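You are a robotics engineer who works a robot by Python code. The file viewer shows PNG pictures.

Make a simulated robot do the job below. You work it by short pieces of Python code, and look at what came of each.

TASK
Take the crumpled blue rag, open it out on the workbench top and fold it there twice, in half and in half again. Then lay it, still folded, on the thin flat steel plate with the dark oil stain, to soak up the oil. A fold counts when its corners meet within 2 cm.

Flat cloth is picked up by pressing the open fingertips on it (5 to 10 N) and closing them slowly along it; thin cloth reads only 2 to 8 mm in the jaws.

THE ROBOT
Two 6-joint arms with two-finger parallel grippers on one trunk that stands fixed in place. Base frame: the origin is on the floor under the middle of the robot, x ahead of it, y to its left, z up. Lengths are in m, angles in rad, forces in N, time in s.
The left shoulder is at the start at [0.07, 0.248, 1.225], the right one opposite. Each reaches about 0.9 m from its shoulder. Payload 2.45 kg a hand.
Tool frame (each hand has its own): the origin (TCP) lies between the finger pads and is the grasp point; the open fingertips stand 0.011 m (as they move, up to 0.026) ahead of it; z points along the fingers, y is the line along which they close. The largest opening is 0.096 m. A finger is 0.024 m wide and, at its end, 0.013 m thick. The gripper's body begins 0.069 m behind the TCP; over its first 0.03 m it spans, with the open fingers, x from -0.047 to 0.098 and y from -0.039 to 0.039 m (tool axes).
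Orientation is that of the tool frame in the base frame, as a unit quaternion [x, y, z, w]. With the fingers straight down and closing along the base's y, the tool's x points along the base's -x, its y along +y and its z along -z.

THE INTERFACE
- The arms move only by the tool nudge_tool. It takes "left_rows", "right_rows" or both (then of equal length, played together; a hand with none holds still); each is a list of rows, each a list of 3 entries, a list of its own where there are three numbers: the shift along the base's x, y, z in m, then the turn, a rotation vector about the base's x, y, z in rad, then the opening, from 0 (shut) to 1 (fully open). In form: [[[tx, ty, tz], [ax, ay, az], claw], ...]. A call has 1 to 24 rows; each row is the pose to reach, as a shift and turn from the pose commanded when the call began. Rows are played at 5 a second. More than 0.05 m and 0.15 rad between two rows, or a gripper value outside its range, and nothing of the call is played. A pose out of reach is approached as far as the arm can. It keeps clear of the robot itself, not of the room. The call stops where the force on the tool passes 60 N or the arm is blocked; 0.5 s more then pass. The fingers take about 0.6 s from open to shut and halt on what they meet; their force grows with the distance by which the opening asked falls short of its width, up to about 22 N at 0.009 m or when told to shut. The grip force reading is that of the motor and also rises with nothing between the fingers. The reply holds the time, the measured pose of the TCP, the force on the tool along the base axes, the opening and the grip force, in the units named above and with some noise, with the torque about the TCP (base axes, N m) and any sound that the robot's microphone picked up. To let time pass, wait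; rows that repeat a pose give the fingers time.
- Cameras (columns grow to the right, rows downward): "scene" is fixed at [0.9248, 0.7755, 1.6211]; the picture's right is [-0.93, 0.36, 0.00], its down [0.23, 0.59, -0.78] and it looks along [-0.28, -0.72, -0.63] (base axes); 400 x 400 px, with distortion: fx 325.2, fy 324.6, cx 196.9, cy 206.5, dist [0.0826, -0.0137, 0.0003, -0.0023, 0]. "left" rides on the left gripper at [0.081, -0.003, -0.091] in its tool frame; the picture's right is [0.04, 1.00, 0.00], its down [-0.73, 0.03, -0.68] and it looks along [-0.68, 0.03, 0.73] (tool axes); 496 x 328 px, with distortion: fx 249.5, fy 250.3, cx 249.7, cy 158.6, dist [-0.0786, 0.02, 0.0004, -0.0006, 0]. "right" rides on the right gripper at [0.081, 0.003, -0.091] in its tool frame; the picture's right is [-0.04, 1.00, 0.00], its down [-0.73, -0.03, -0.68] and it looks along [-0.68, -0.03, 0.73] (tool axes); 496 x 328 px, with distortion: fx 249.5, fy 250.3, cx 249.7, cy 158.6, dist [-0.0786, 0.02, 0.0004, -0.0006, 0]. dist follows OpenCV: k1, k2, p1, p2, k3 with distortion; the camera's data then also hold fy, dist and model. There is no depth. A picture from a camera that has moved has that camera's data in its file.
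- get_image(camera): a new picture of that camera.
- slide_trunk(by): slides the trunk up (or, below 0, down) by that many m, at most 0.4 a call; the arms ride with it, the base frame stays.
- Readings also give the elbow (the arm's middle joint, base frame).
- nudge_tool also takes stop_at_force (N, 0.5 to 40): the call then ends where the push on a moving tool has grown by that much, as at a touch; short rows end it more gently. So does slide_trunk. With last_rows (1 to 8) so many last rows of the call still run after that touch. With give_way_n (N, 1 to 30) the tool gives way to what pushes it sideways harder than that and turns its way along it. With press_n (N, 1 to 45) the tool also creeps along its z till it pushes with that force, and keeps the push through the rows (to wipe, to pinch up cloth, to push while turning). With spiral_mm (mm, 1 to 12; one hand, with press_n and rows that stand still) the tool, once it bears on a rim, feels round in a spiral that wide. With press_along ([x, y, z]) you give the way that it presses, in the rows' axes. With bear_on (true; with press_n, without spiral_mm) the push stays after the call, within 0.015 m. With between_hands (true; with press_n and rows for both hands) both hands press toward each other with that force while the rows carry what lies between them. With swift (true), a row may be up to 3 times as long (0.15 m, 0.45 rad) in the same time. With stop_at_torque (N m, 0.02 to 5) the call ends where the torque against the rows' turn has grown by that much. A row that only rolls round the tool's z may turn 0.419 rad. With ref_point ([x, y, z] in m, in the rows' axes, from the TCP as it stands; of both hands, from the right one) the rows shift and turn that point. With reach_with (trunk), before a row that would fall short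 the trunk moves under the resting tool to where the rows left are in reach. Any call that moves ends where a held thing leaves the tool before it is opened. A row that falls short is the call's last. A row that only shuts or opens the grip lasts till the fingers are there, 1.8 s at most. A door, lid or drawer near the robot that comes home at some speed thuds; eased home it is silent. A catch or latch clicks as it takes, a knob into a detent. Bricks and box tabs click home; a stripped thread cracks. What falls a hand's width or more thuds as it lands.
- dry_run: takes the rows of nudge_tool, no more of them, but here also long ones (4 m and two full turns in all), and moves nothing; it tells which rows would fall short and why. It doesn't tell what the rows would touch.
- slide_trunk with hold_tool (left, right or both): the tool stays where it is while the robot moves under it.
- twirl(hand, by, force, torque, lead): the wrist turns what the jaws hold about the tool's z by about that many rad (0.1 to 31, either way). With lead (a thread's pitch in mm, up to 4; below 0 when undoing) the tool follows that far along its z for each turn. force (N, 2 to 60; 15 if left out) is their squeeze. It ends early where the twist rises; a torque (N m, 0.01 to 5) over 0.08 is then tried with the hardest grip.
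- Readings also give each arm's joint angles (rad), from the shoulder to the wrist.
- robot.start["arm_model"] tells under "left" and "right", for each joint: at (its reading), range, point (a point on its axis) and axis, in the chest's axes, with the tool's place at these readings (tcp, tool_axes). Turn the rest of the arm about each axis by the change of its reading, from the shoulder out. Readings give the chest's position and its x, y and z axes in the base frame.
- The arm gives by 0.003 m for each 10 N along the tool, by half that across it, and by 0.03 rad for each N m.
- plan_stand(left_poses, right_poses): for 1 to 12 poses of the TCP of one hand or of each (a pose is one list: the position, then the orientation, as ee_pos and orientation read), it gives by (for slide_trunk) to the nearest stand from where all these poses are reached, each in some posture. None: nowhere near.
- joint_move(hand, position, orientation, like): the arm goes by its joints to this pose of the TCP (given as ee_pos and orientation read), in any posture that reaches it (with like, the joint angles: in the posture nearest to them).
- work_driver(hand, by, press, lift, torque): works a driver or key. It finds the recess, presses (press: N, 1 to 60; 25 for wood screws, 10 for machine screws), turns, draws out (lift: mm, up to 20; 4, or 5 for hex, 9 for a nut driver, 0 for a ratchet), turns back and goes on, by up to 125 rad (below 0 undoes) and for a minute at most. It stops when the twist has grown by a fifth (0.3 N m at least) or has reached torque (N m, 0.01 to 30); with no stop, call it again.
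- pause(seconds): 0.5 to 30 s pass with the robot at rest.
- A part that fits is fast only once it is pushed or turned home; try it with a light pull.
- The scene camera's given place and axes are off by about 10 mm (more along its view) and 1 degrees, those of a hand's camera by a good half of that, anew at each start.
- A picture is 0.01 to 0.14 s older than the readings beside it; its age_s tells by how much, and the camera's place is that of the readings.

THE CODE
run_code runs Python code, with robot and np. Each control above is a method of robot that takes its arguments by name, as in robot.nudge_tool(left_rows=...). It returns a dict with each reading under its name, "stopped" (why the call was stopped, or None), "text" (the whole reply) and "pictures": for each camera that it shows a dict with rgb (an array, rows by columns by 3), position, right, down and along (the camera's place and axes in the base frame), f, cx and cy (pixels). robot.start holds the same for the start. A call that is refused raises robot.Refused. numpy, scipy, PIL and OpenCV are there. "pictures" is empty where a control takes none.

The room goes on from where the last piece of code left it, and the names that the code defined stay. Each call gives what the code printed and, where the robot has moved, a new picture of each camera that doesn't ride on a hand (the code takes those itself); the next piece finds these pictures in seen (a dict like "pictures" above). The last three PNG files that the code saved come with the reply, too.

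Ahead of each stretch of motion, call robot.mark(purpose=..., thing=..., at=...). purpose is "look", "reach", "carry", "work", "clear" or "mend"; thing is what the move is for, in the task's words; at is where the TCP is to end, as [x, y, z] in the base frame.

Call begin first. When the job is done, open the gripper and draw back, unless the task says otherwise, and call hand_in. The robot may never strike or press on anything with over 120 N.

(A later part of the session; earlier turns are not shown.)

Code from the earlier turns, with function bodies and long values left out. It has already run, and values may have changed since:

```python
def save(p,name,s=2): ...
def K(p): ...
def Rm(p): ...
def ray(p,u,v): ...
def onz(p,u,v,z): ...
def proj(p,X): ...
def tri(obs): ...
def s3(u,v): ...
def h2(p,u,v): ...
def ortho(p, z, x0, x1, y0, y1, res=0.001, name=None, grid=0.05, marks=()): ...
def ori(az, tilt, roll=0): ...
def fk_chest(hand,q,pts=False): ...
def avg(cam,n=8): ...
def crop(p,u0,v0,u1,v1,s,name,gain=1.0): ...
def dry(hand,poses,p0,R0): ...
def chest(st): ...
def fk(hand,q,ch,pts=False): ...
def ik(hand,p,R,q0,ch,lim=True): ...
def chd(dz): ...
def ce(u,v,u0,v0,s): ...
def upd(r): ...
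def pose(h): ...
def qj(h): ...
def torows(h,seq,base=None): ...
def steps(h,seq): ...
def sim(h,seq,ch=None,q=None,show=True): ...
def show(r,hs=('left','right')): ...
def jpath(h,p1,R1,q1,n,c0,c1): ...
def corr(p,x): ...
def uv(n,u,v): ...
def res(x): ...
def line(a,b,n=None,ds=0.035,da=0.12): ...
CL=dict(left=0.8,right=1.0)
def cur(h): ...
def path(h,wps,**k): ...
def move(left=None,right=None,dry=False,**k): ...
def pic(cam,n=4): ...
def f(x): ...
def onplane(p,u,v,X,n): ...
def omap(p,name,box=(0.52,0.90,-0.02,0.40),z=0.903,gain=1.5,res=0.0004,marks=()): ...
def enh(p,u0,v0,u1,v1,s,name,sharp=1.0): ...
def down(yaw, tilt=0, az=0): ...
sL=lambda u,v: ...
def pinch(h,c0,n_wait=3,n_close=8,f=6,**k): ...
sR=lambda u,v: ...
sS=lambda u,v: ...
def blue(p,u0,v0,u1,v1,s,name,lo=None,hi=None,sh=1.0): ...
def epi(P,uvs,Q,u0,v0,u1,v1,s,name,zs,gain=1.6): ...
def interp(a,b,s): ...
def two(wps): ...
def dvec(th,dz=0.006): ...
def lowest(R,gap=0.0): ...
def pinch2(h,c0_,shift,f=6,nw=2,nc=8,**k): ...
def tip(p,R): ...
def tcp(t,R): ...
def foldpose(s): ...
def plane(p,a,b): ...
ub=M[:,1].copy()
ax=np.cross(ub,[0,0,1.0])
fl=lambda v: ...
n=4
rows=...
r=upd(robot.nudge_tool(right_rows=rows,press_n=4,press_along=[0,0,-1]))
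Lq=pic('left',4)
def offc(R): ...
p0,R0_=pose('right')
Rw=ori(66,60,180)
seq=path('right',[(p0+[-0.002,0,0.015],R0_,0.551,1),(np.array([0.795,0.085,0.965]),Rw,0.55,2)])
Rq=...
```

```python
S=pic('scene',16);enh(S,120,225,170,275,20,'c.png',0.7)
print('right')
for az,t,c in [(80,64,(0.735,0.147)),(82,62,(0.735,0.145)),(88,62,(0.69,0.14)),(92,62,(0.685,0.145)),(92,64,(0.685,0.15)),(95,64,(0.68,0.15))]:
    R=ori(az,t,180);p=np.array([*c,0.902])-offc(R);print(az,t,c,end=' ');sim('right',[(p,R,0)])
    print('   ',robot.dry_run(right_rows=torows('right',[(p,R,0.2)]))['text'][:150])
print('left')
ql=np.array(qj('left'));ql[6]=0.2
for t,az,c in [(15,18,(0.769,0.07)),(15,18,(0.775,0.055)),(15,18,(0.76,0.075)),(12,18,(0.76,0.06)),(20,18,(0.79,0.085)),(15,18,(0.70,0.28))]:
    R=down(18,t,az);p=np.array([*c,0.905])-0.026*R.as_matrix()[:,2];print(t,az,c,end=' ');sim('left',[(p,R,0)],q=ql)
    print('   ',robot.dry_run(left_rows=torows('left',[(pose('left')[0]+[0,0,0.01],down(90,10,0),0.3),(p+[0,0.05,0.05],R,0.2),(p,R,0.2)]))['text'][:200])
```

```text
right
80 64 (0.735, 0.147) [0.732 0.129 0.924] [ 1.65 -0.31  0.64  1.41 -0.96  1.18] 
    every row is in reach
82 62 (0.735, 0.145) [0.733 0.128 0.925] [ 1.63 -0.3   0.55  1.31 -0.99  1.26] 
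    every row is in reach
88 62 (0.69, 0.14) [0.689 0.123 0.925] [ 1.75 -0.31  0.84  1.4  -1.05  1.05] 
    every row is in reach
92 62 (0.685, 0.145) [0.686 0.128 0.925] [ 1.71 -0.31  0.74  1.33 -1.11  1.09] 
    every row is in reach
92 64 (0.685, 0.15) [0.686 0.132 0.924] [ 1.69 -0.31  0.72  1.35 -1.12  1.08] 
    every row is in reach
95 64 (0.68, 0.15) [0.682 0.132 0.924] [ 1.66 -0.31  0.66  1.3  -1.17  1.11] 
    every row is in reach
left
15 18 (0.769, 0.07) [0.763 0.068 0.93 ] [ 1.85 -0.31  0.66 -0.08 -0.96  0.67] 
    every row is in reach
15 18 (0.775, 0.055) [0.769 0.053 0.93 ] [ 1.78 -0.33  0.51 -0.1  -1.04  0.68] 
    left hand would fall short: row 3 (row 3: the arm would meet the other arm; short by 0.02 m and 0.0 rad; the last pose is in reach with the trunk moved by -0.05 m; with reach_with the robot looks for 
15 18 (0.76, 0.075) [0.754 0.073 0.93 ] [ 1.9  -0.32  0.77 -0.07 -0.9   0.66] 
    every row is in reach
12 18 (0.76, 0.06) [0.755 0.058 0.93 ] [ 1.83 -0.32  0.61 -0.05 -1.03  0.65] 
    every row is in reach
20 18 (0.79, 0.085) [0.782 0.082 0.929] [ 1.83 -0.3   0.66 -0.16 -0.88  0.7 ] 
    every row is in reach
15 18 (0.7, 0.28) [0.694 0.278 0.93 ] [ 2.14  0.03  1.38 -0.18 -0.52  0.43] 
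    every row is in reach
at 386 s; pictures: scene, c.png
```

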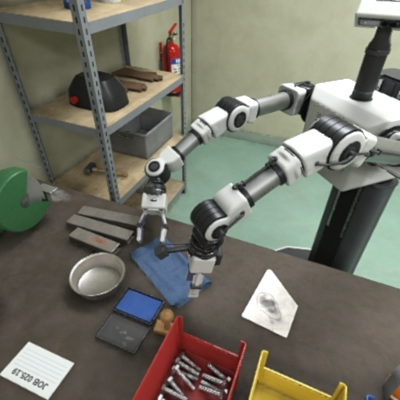

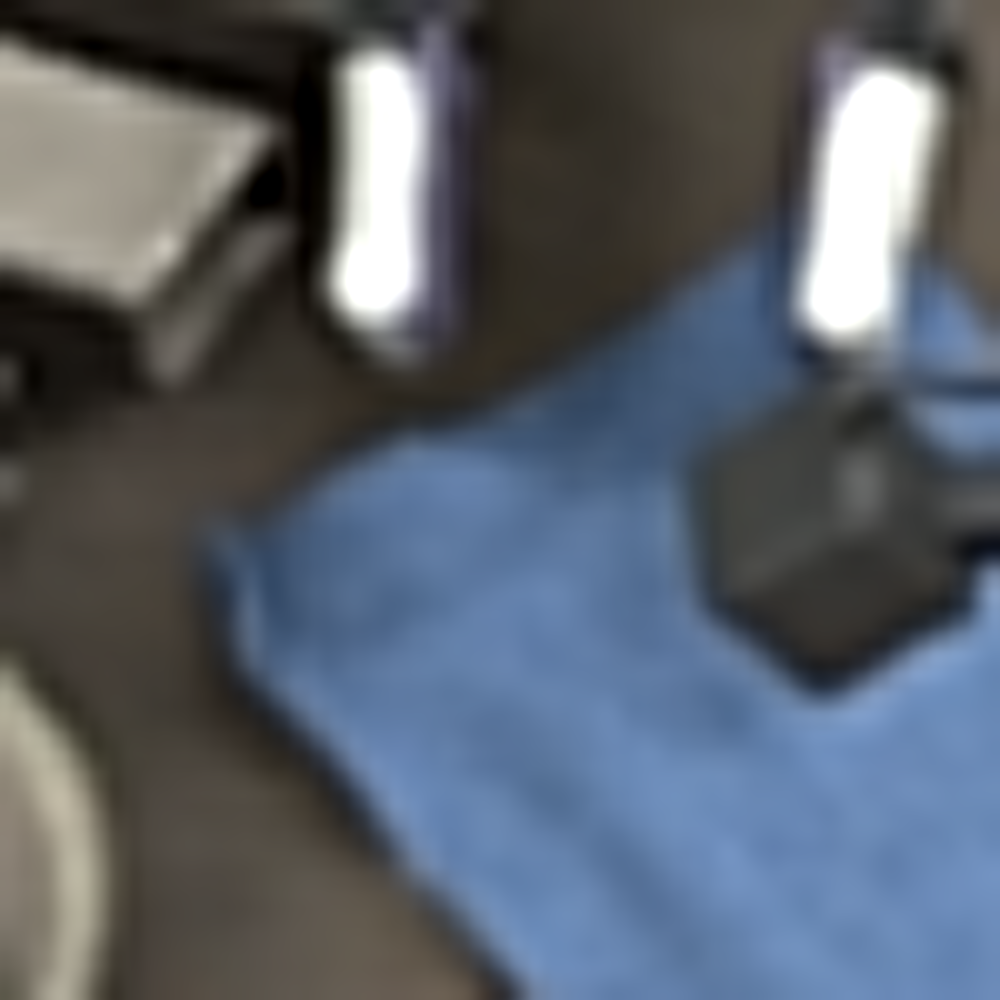

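```python
Rh=ori(84,63,180);ch_=np.array([0.739,0.143,0.902]);ph=ch_-offc(Rh)
sim('right',[(ph,Rh,0),(ph+[-0.048,0,0],Rh,0)])
print(robot.dry_run(right_rows=torows('right',[(ph,Rh,0.1),(ph+[-0.048,0,0],Rh,0.1)]))['text'])
Rf=down(19,12,19)
pl=np.array([0.695,0.292,0.975])
p0,R0_=pose('left')
Rm_=down(90,11,0)
sl=path('left',[((p0+pl)/2+[0,0.01,0.005],Rm_,0.33,9),(pl,Rf,0.28,9)])
sr=path('right',[(ph+[0,0,0.03],Rh,0.12,6)])
if move(left=sl,right=sr,dry=True):
    robot.mark(purpose='reach',thing='left hem of the half-folded blue rag',at=[0.695,0.292,0.93])
    move(left=sl,right=sr)
    Rq=pic('right',8);save(Rq,'R.png');Lq=pic('left',6);save(Lq,'L.png')
    u,v=proj(Rq,[0.858,0.08,0.903])[0].astype(int);print(u,v)
    if u<470: enh(Rq,u-35,v-35,u+25,v+25,16,'a.png',0.5)
```

```text
[0.737 0.125 0.924] [ 1.53 -0.28  0.35  1.22 -1.06  1.36] 
[0.689 0.125 0.924] [ 1.79 -0.33  0.93  1.51 -1.    0.98] 
every row is in reach
18 [(np.float64(0.0034), 0.1466), (np.float64(0.0115), 0.0542)] every row is in reach
stopped None t 390.2
left [0.695, 0.2918, 0.9762] F [0.1, -0.1, 0.4] gap 0.0271 0.0 q [2.215, 0.063, 0.0, 1.337, -0.148, -0.672, 0.386]
right [0.7369, 0.1249, 0.957] F [-0.6, 0.3, -0.7] gap 0.0107 0.0 q [1.681, -0.291, 0.0, 0.564, 1.302, -1.049, 1.279]
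chest [0.0057, 0.0016, 1.1555] []
442 217
at 390 s; pictures: scene, R.png, L.png, a.png
```

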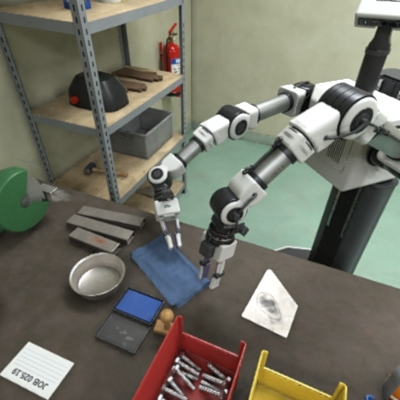

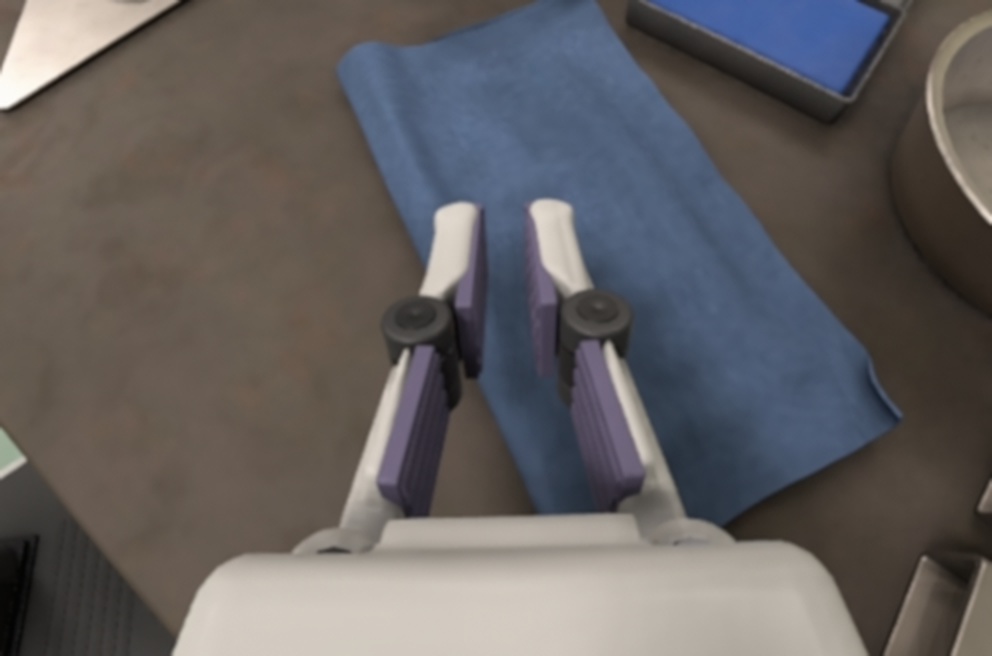

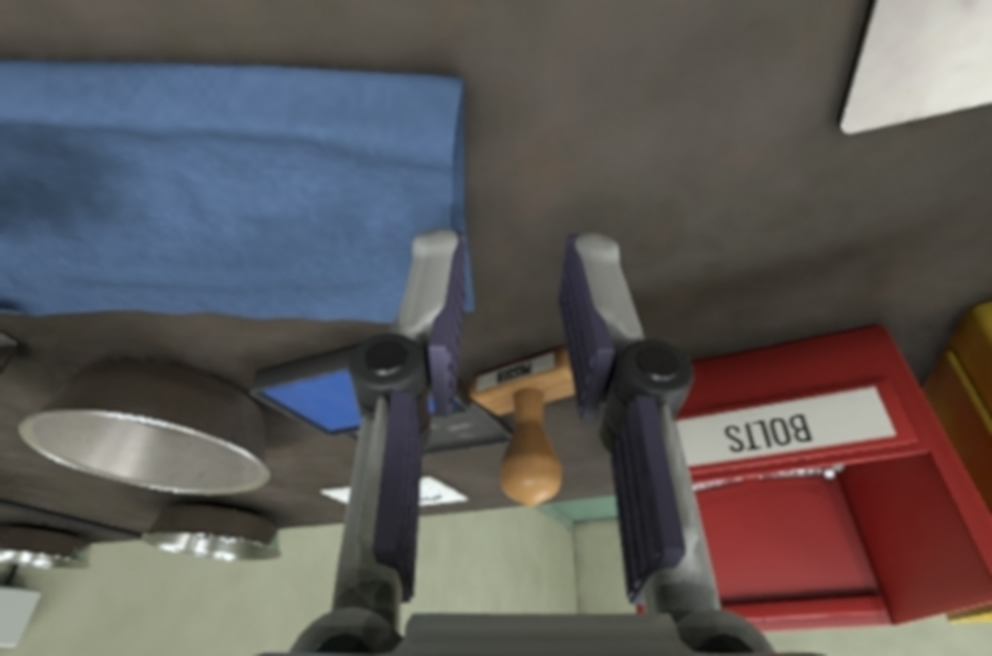

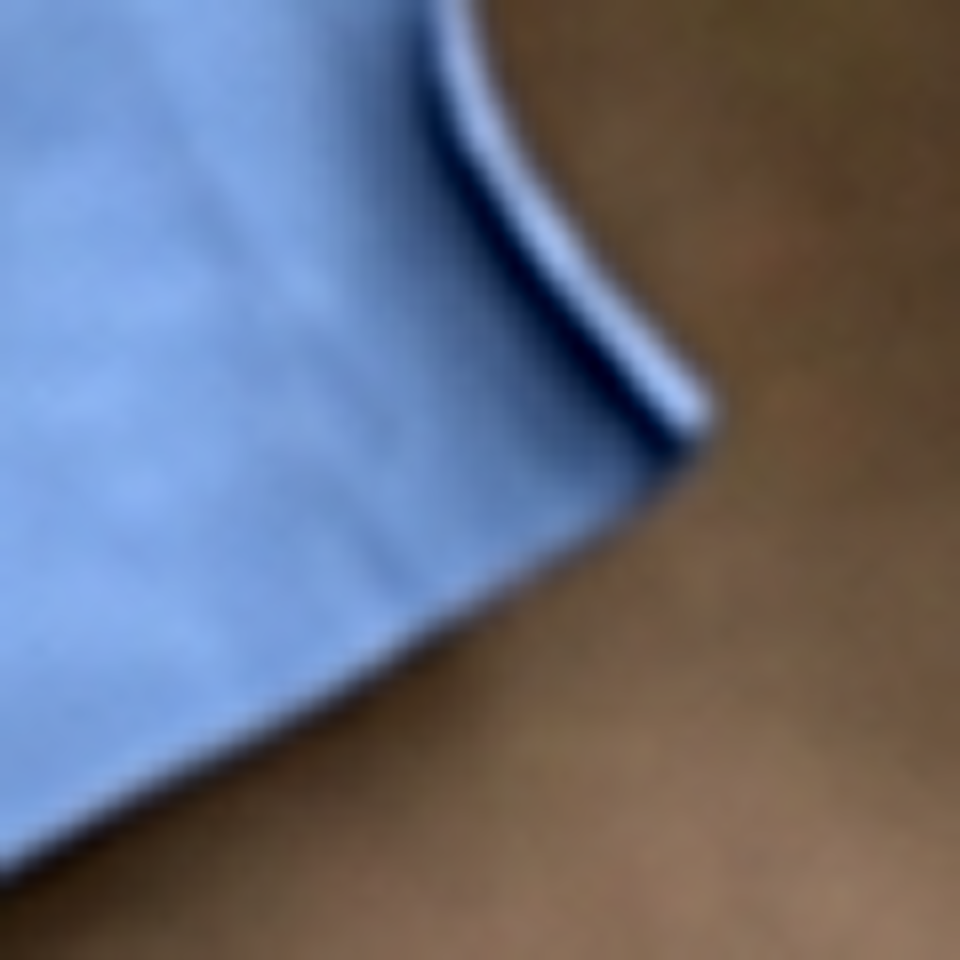

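```python
S=pic('scene',16);enh(S,120,230,160,270,24,'c.png',0.7)
enh(Lq,0,135,45,175,22,'b.png',0.5)
for z in(0.902,0.907,0.912,0.917):
    X=onz(Rq,*ce(715,420,442-35,217-35,16),z);print(z,X,(proj(S,X)[0]-[120,230]+.5)*24,(proj(Lq,X)[0]-[0,135]+.5)*22)
omap(Rq,'mR.png',box=(0.64,0.88,0.02,0.34),z=0.904,gain=1.7,res=0.0003)
```

```text
0.902 [0.8671 0.0851 0.902 ] [205.7419 605.701 ] [-49.19   305.7896]
0.907 [0.8631 0.0848 0.907 ] [232.8416 567.4749] [-162.2784  342.1685]
0.912 [0.8591 0.0845 0.912 ] [260.0174 529.1339] [-281.5486  380.3829]
0.917 [0.8551 0.0842 0.917 ] [287.2698 490.6767] [-407.6199  420.5838]
at 390 s; pictures: c.png, b.png, mR.png
```

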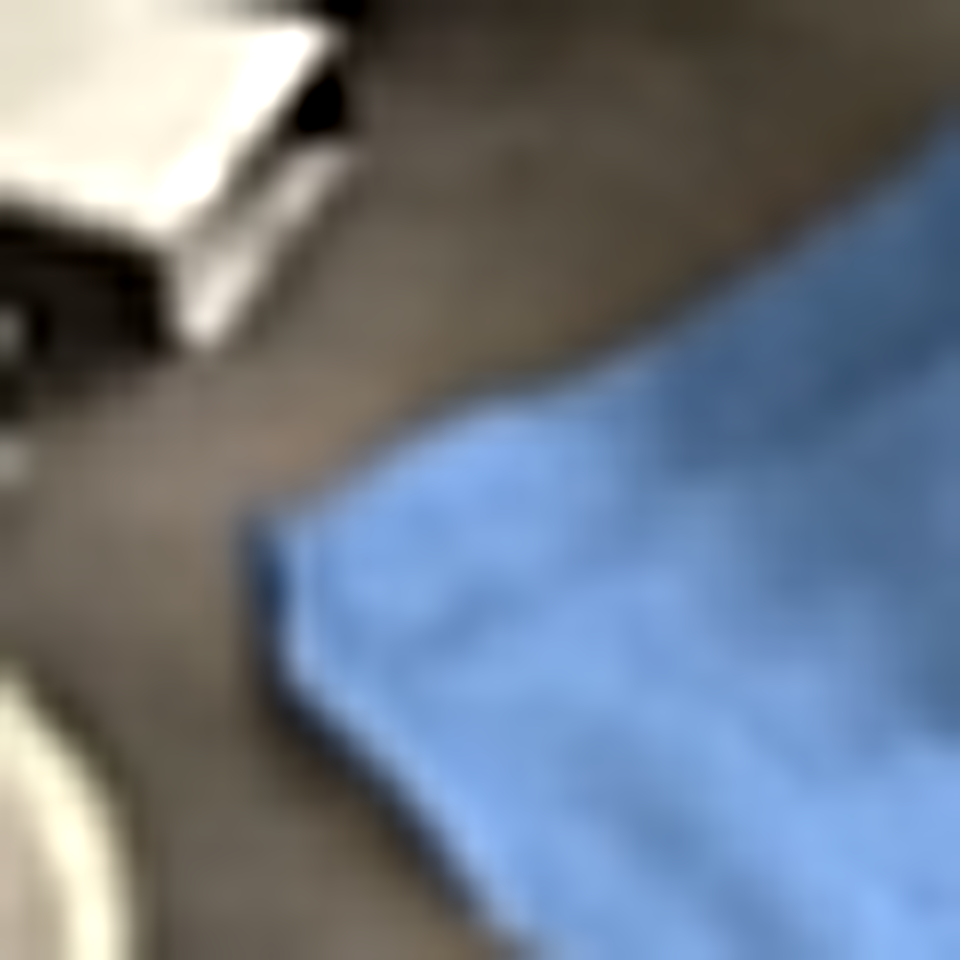

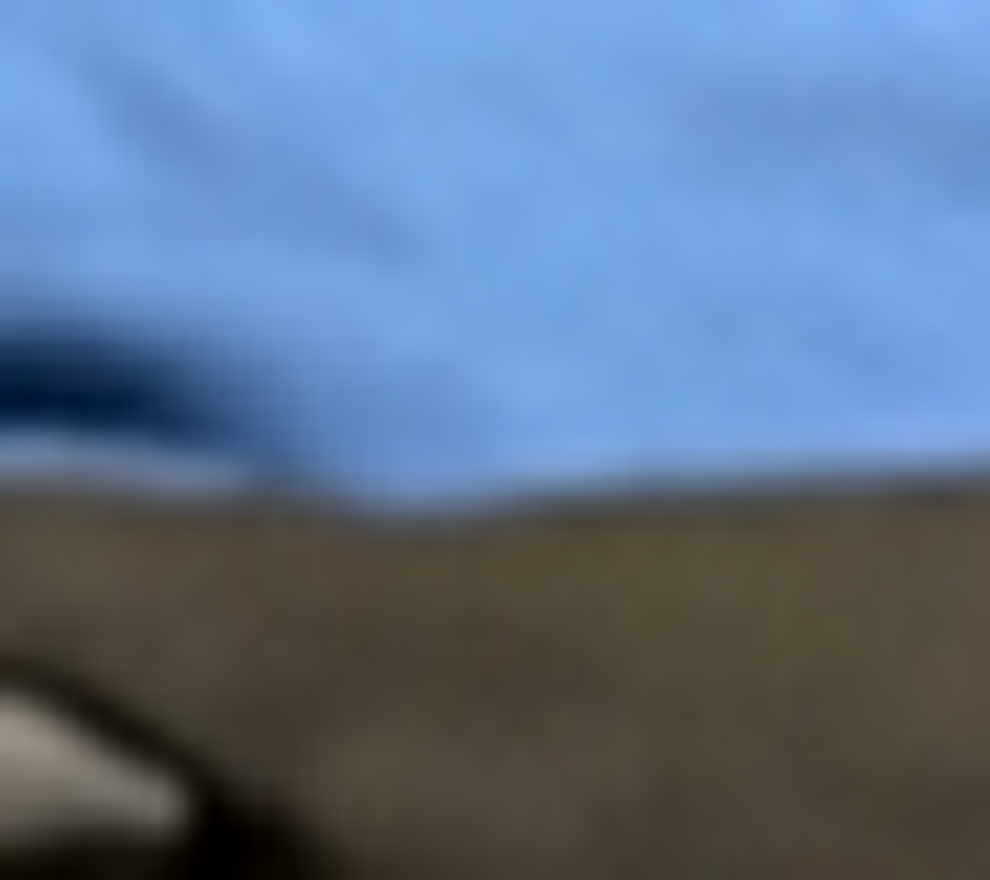

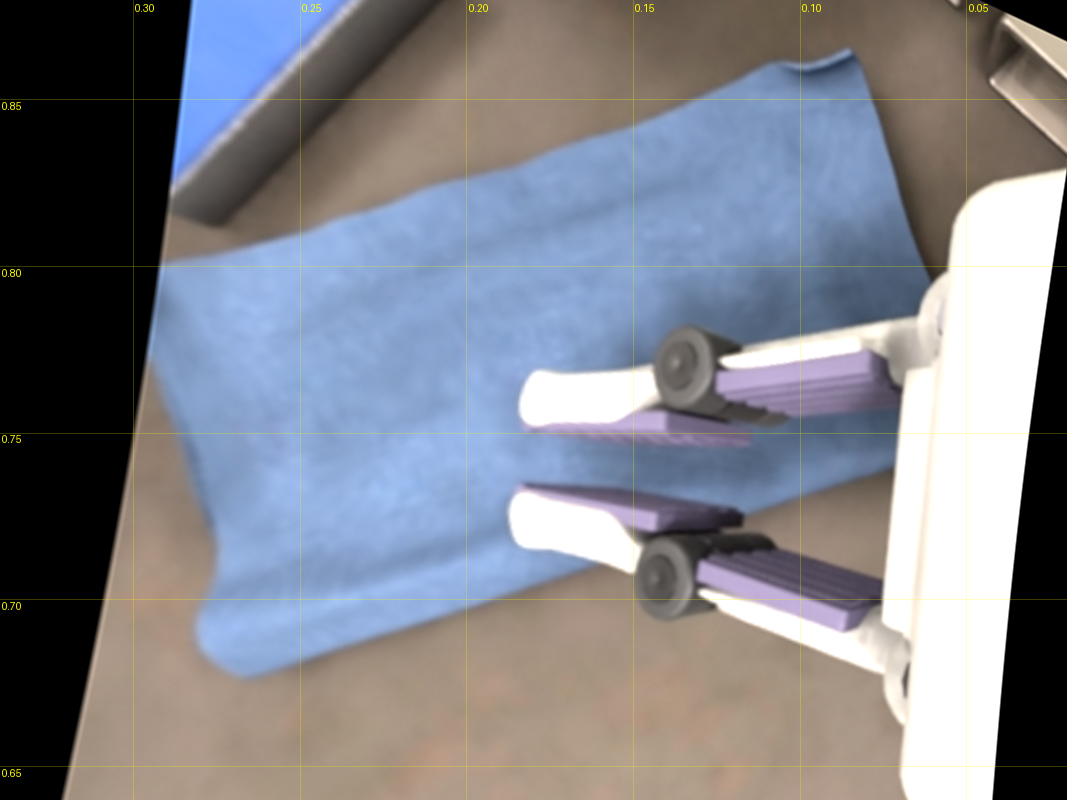

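```python
robot.mark(purpose='work',thing='blue rag, held down at its middle and drawn nearer',at=fl(ph+[-0.048,0,0]))
move(right=path('right',[(ph+[0,0,0.007],Rh,0.12,2)]))
r=upd(robot.nudge_tool(right_rows=[[[0,0,-0.005],[0,0,0],0.12],[[0,0,-0.010],[0,0,0],0.12]],stop_at_force=2.0));show(r,('right',))
n=6
s=[(1-np.cos(np.pi*(i+1)/n))/2 for i in range(n)]
rows=[[[0,0,0],[0,0,0],0.12]]+[[[-0.048*x,0.0,0],[0,0,0],0.12] for x in s]
r=upd(robot.nudge_tool(right_rows=rows,press_n=3,press_along=[0,0,-1]));show(r,('right',))
Rq=pic('right',6);save(Rq,'R.png');Lq=pic('left',6);save(Lq,'L.png')
S=pic('scene',8);omap(S,'mS.png',box=(0.58,0.88,0.0,0.36),z=0.903,gain=1.4,res=0.0004)
```

```text
stopped None t 391.2
right [0.7368, 0.1263, 0.9324] F [0.5, 0.7, -1.3] gap 0.0107 0.0 q [1.602, -0.29, 0.0, 0.476, 1.271, -1.045, 1.299]
chest [0.0056, 0.0016, 1.1555] []
stopped stopped in row 2 (right hand): the force on the tool changed by as much as was asked; the commanded pose now lies on the row's line, as far along as the tool got t 392.4
right [0.7386, 0.1264, 0.9242] F [-0.9, 0.6, 2.7] gap 0.0107 0.1 q [1.559, -0.286, 0.0, 0.407, 1.243, -1.051, 1.33]
chest [0.0054, 0.0016, 1.1555] []
stopped None t 394.2
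right [0.6891, 0.1252, 0.9242] F [0.6, 0.7, 3.0] gap 0.0107 0.0 q [1.808, -0.335, 0.0, 0.967, 1.531, -1.002, 0.953]
chest [0.0052, 0.0016, 1.1556] []
at 394 s; pictures: scene, R.png, L.png, mS.png
```

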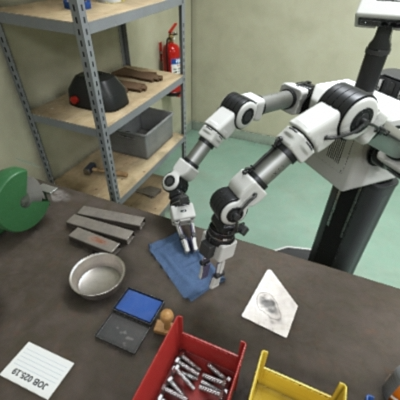

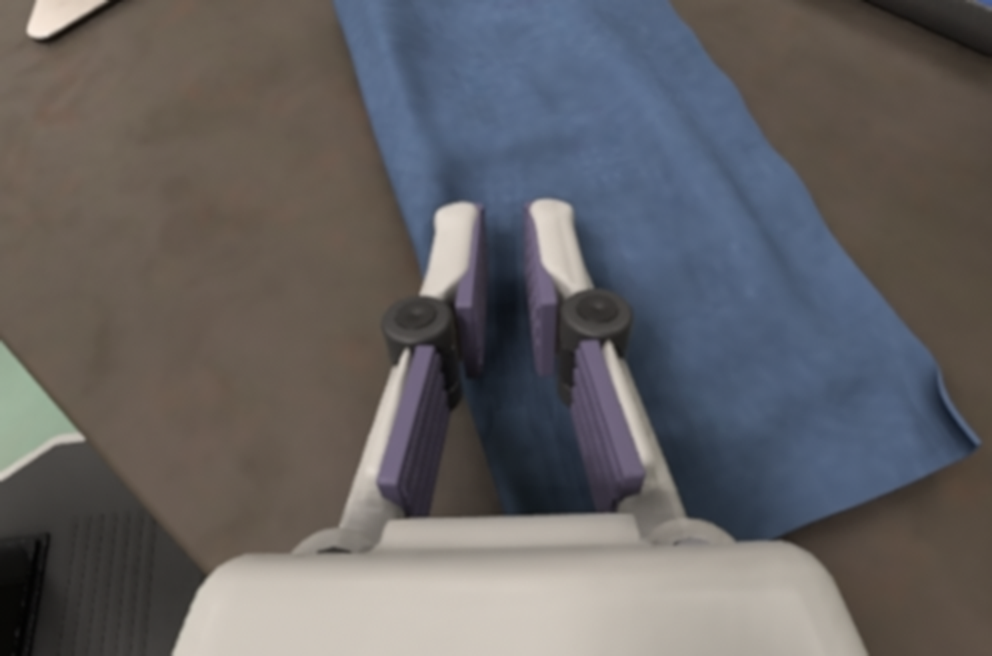

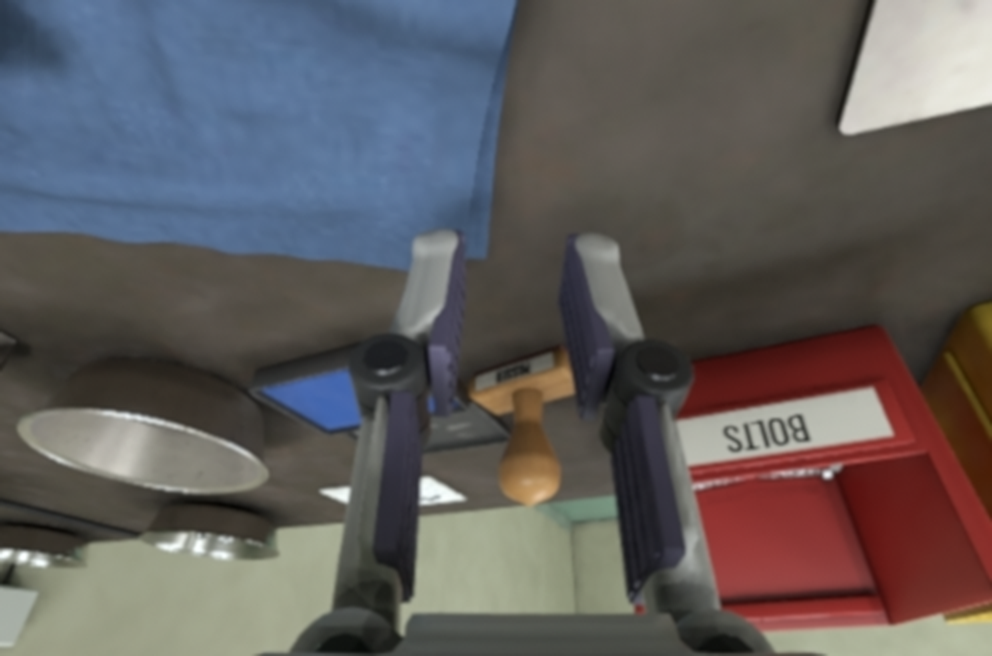

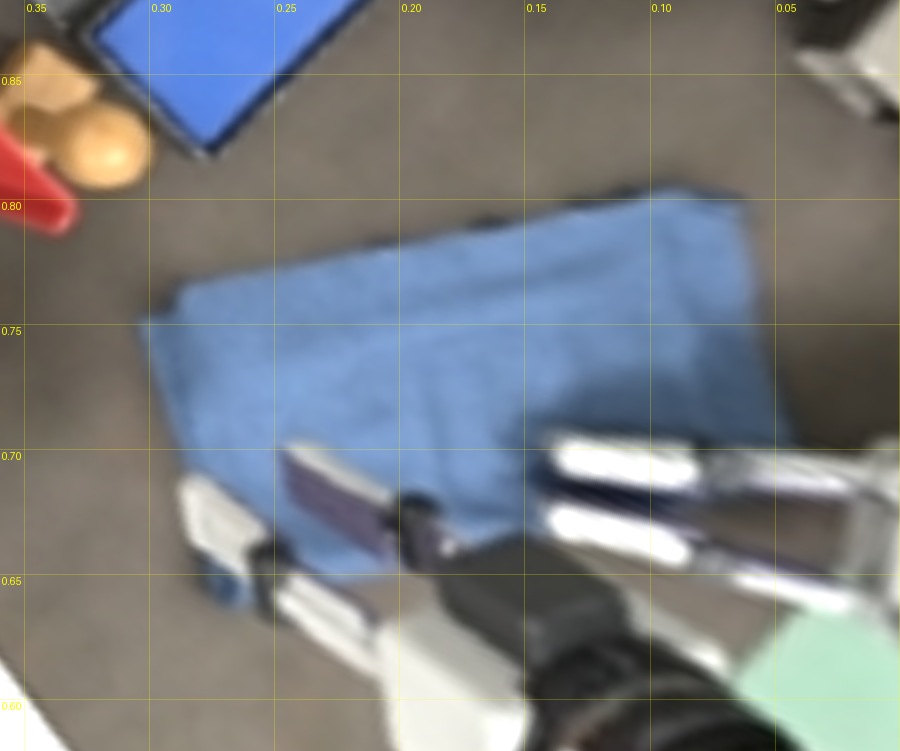

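```python
omap(Lq,'mL.png',box=(0.62,0.80,0.16,0.34),z=0.902,gain=1.5,res=0.0002)
omap(Rq,'mR.png',box=(0.64,0.84,0.02,0.22),z=0.904,gain=1.7,res=0.0002)
print('D',onz(Lq,243,129,0.901),'hem near',onz(Lq,258.5,1,0.901))
for z in (0.907,0.912): print('B',onz(Rq,490,221,z))
print(onz(Rq,389,269,0.904))
enh(Lq,215,60,275,140,12,'a.png',0.6)
```

```text
D [0.7508 0.3067 0.901 ] hem near [0.6531 0.2802 0.901 ]
B [0.8079 0.0738 0.907 ]
B [0.8032 0.0739 0.912 ]
[0.7485 0.059  0.904 ]
at 394 s; pictures: mL.png, mR.png, a.png
```

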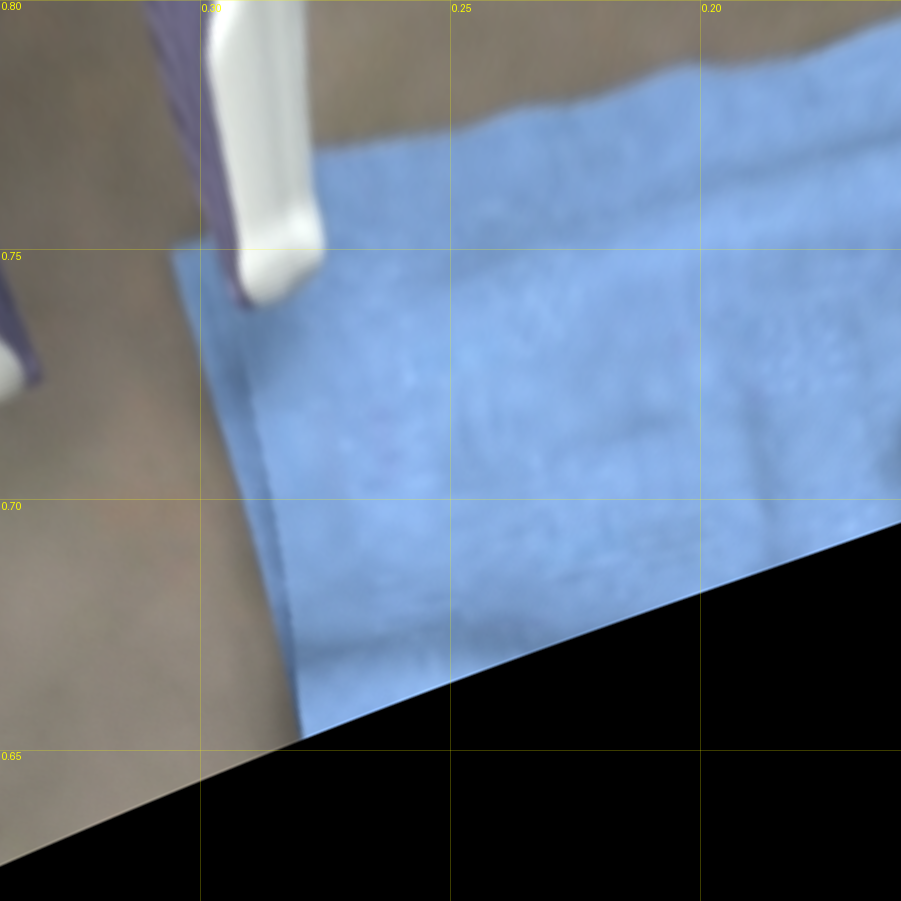

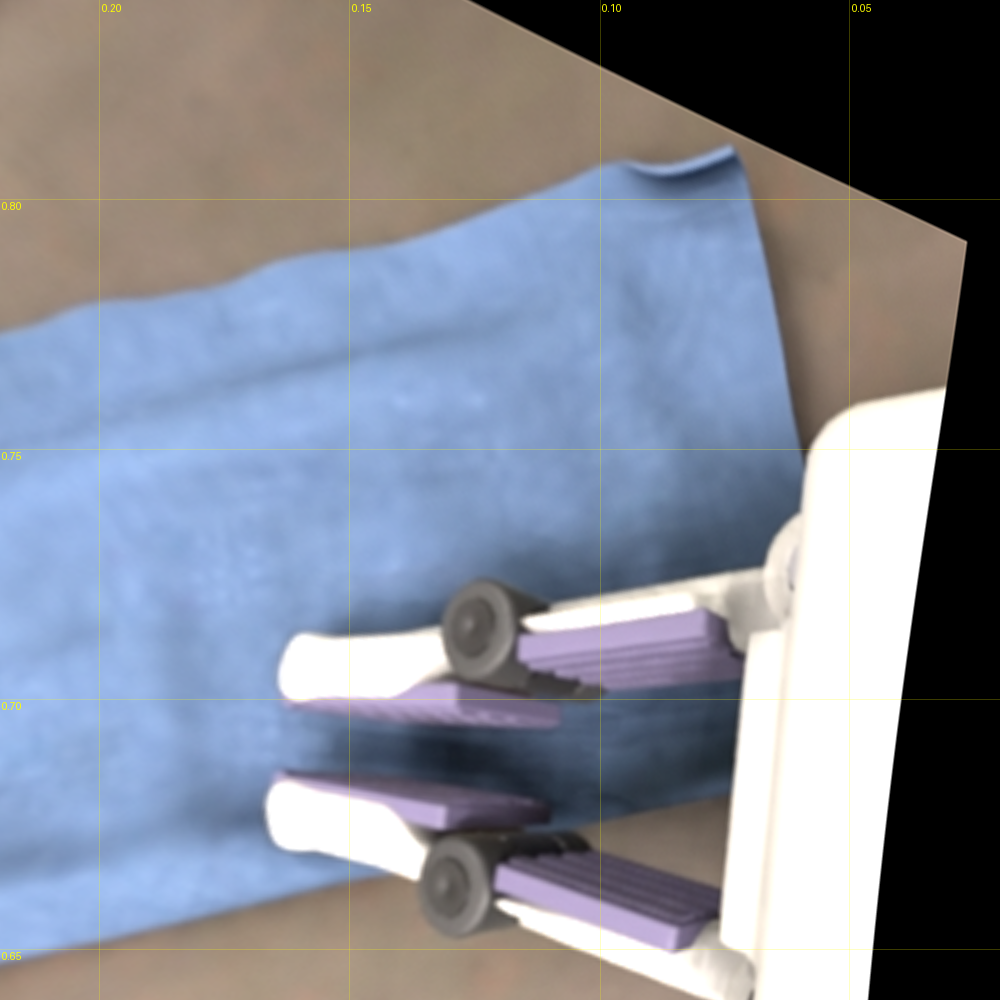

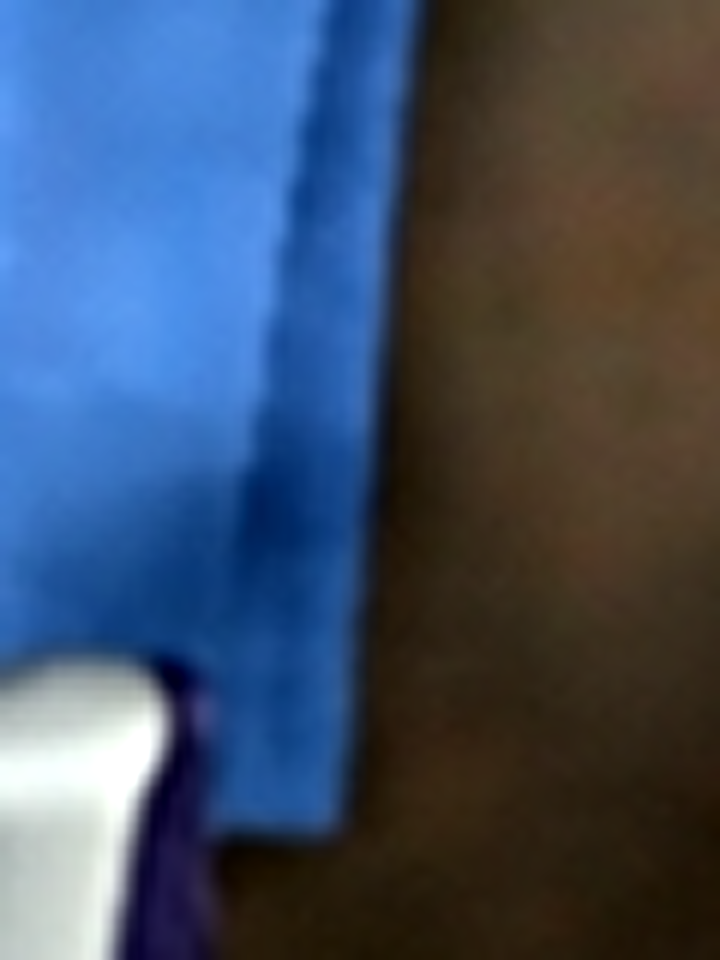

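```python
Rf=down(15,12,15);ef=np.array([np.cos(np.radians(15)),np.sin(np.radians(15)),0]);nf=np.array([ef[1],-ef[0],0])
D1=np.array([0.7508,0.3067,0.901]);G=D1-0.040*ef
pg=G+0.0045*nf-0.026*Rf.as_matrix()[:,2];pg[2]=0.928
print(pg,lowest(Rf,0.027))
robot.mark(purpose='reach',thing='left hem of the half-folded blue rag',at=fl(pg))
move(left=path('left',[(pg+[0,0,0.02],Rf,0.28,2),(pg+[0,0,0.007],Rf,0.28,1)]))
r=upd(robot.nudge_tool(left_rows=[[[0,0,-0.005],[0,0,0],0.28],[[0,0,-0.010],[0,0,0],0.28]],stop_at_force=2.5));show(r)
Lq=pic('left',6);save(Lq,'L.png')
enh(Lq,190,60,320,170,8,'a.png',0.5)
```

```text
[0.7081 0.2906 0.928 ] -0.02792677790889206
stopped None t 395.2
left [0.709, 0.2924, 0.9334] F [0.2, 0.2, -0.4] gap 0.0271 0.0 q [2.107, 0.063, 0.0, 1.257, -0.127, -0.642, 0.293]
chest [0.0053, 0.0017, 1.1556] []
stopped stopped in row 2 (left hand): the force on the tool changed by as much as was asked; the commanded pose now lies on the row's line, as far along as the tool got t 396.3
left [0.7078, 0.2917, 0.93] F [-0.9, 0.6, 1.8] gap 0.0271 0.3 q [2.105, 0.063, 0.0, 1.26, -0.126, -0.635, 0.293]
right [0.6887, 0.1249, 0.9243] F [-0.5, -0.6, 2.2] gap 0.0107 0.1 q [1.808, -0.333, 0.0, 0.967, 1.529, -1.002, 0.956]
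chest [0.0051, 0.0015, 1.1555] []
at 396 s; pictures: scene, L.png, a.png
```

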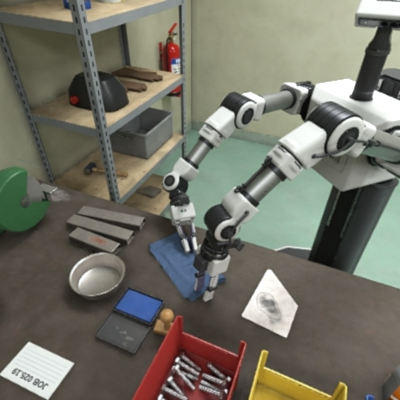

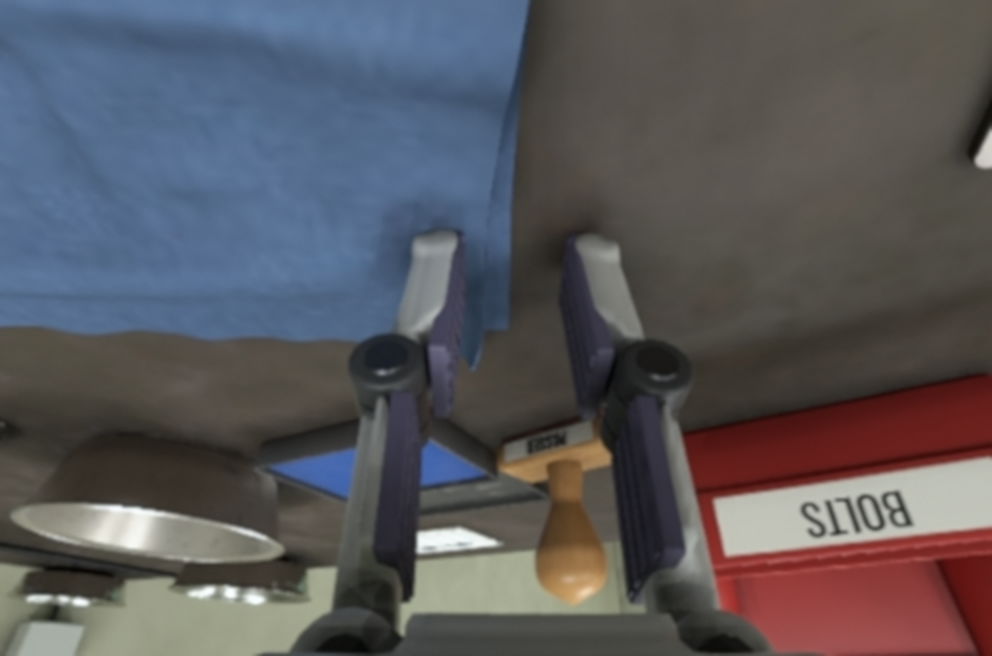

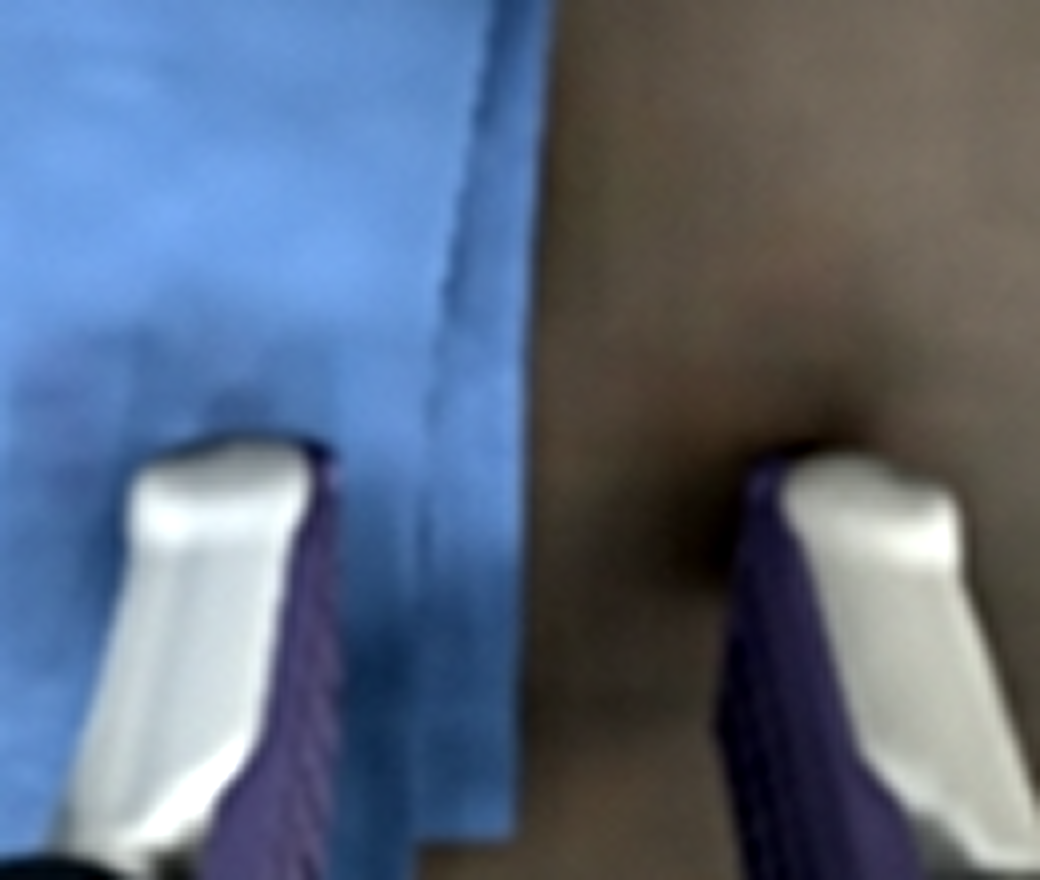

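```python
for z in (0.906,0.910,0.914): print('c',onz(Lq,237.5,184,z))
print('D',onz(Lq,254.5,164.5,0.901))
robot.mark(purpose='reach',thing='left hem of the half-folded blue rag',at=fl(pg+0.0065*nf))
p0=pose('left')[0]
move(left=[(p0+[0,0,0.007],Rf,0.28),(p0+0.0068*nf+[0,0,0.007],Rf,0.28),(p0+0.0068*nf+[0,0,0.001],Rf,0.28)])
Lq=pic('left',4);enh(Lq,190,60,320,190,7,'a.png',0.5)
```

```text
c [0.77   0.2997 0.906 ]
c [0.7631 0.2981 0.91  ]
c [0.7562 0.2966 0.914 ]
D [0.7488 0.3062 0.901 ]
stopped None t 397.2
left [0.7108, 0.2846, 0.9301] F [0.1, -0.4, -0.5] gap 0.0271 0.1 q [2.101, 0.047, 0.0, 1.251, -0.119, -0.644, 0.311]
chest [0.0056, 0.0017, 1.1555] []
at 397 s; pictures: scene, a.png
```

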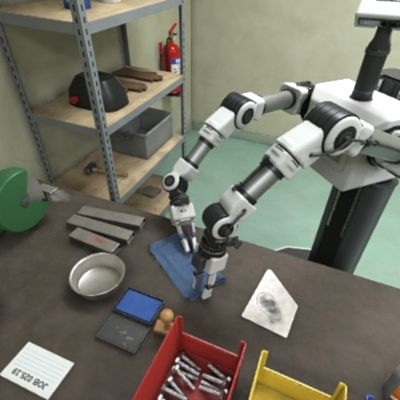

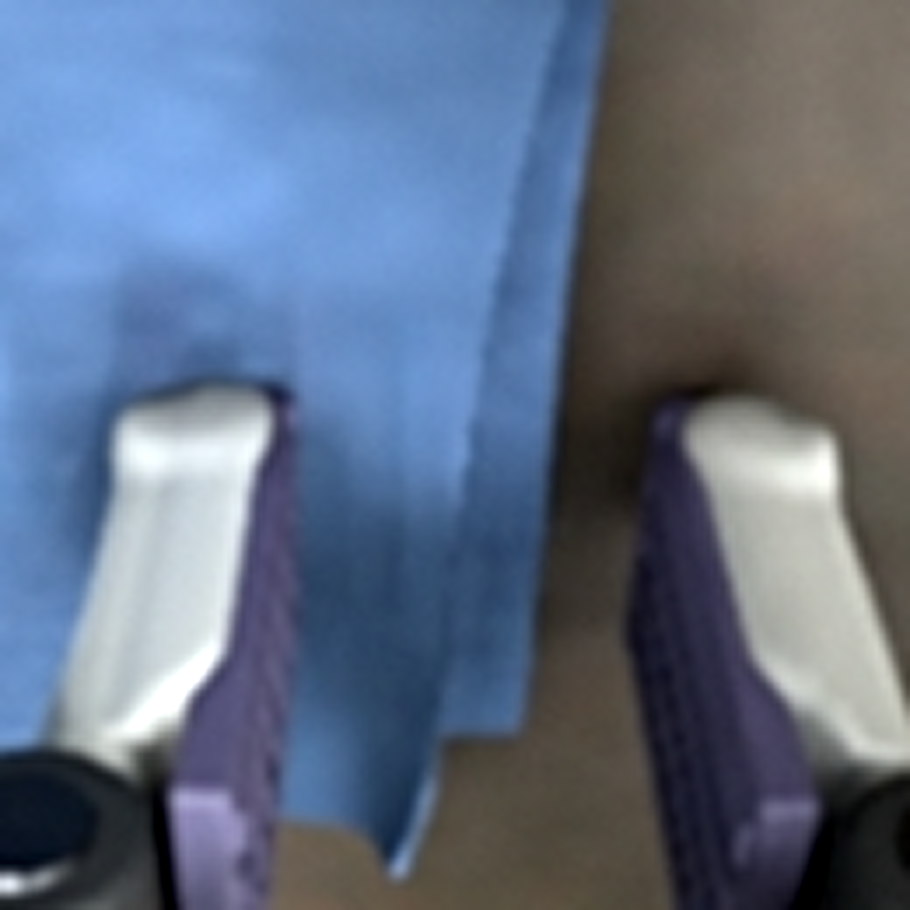

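```python
robot.mark(purpose='work',thing='left hem of the half-folded blue rag, pinched for the second fold',at=fl(pose('left')[0]+0.0125*nf))
pinch2('left',0.28,0.0125*nf,f=6)
Lq=pic('left',6);save(Lq,'L.png');enh(Lq,190,40,320,190,7,'a.png',0.5)
S=pic('scene',12);enh(S,165,265,235,320,14,'c.png',0.7)
```

```text
stopped None t 399.5
left [0.7156, 0.2738, 0.9279] F [-0.8, 1.7, 5.4] gap 0.002 14.7 q [2.086, 0.026, 0.0, 1.225, -0.103, -0.653, 0.318]
chest [0.005, 0.0017, 1.1545] []
at 400 s; pictures: scene, L.png, a.png, c.png
```

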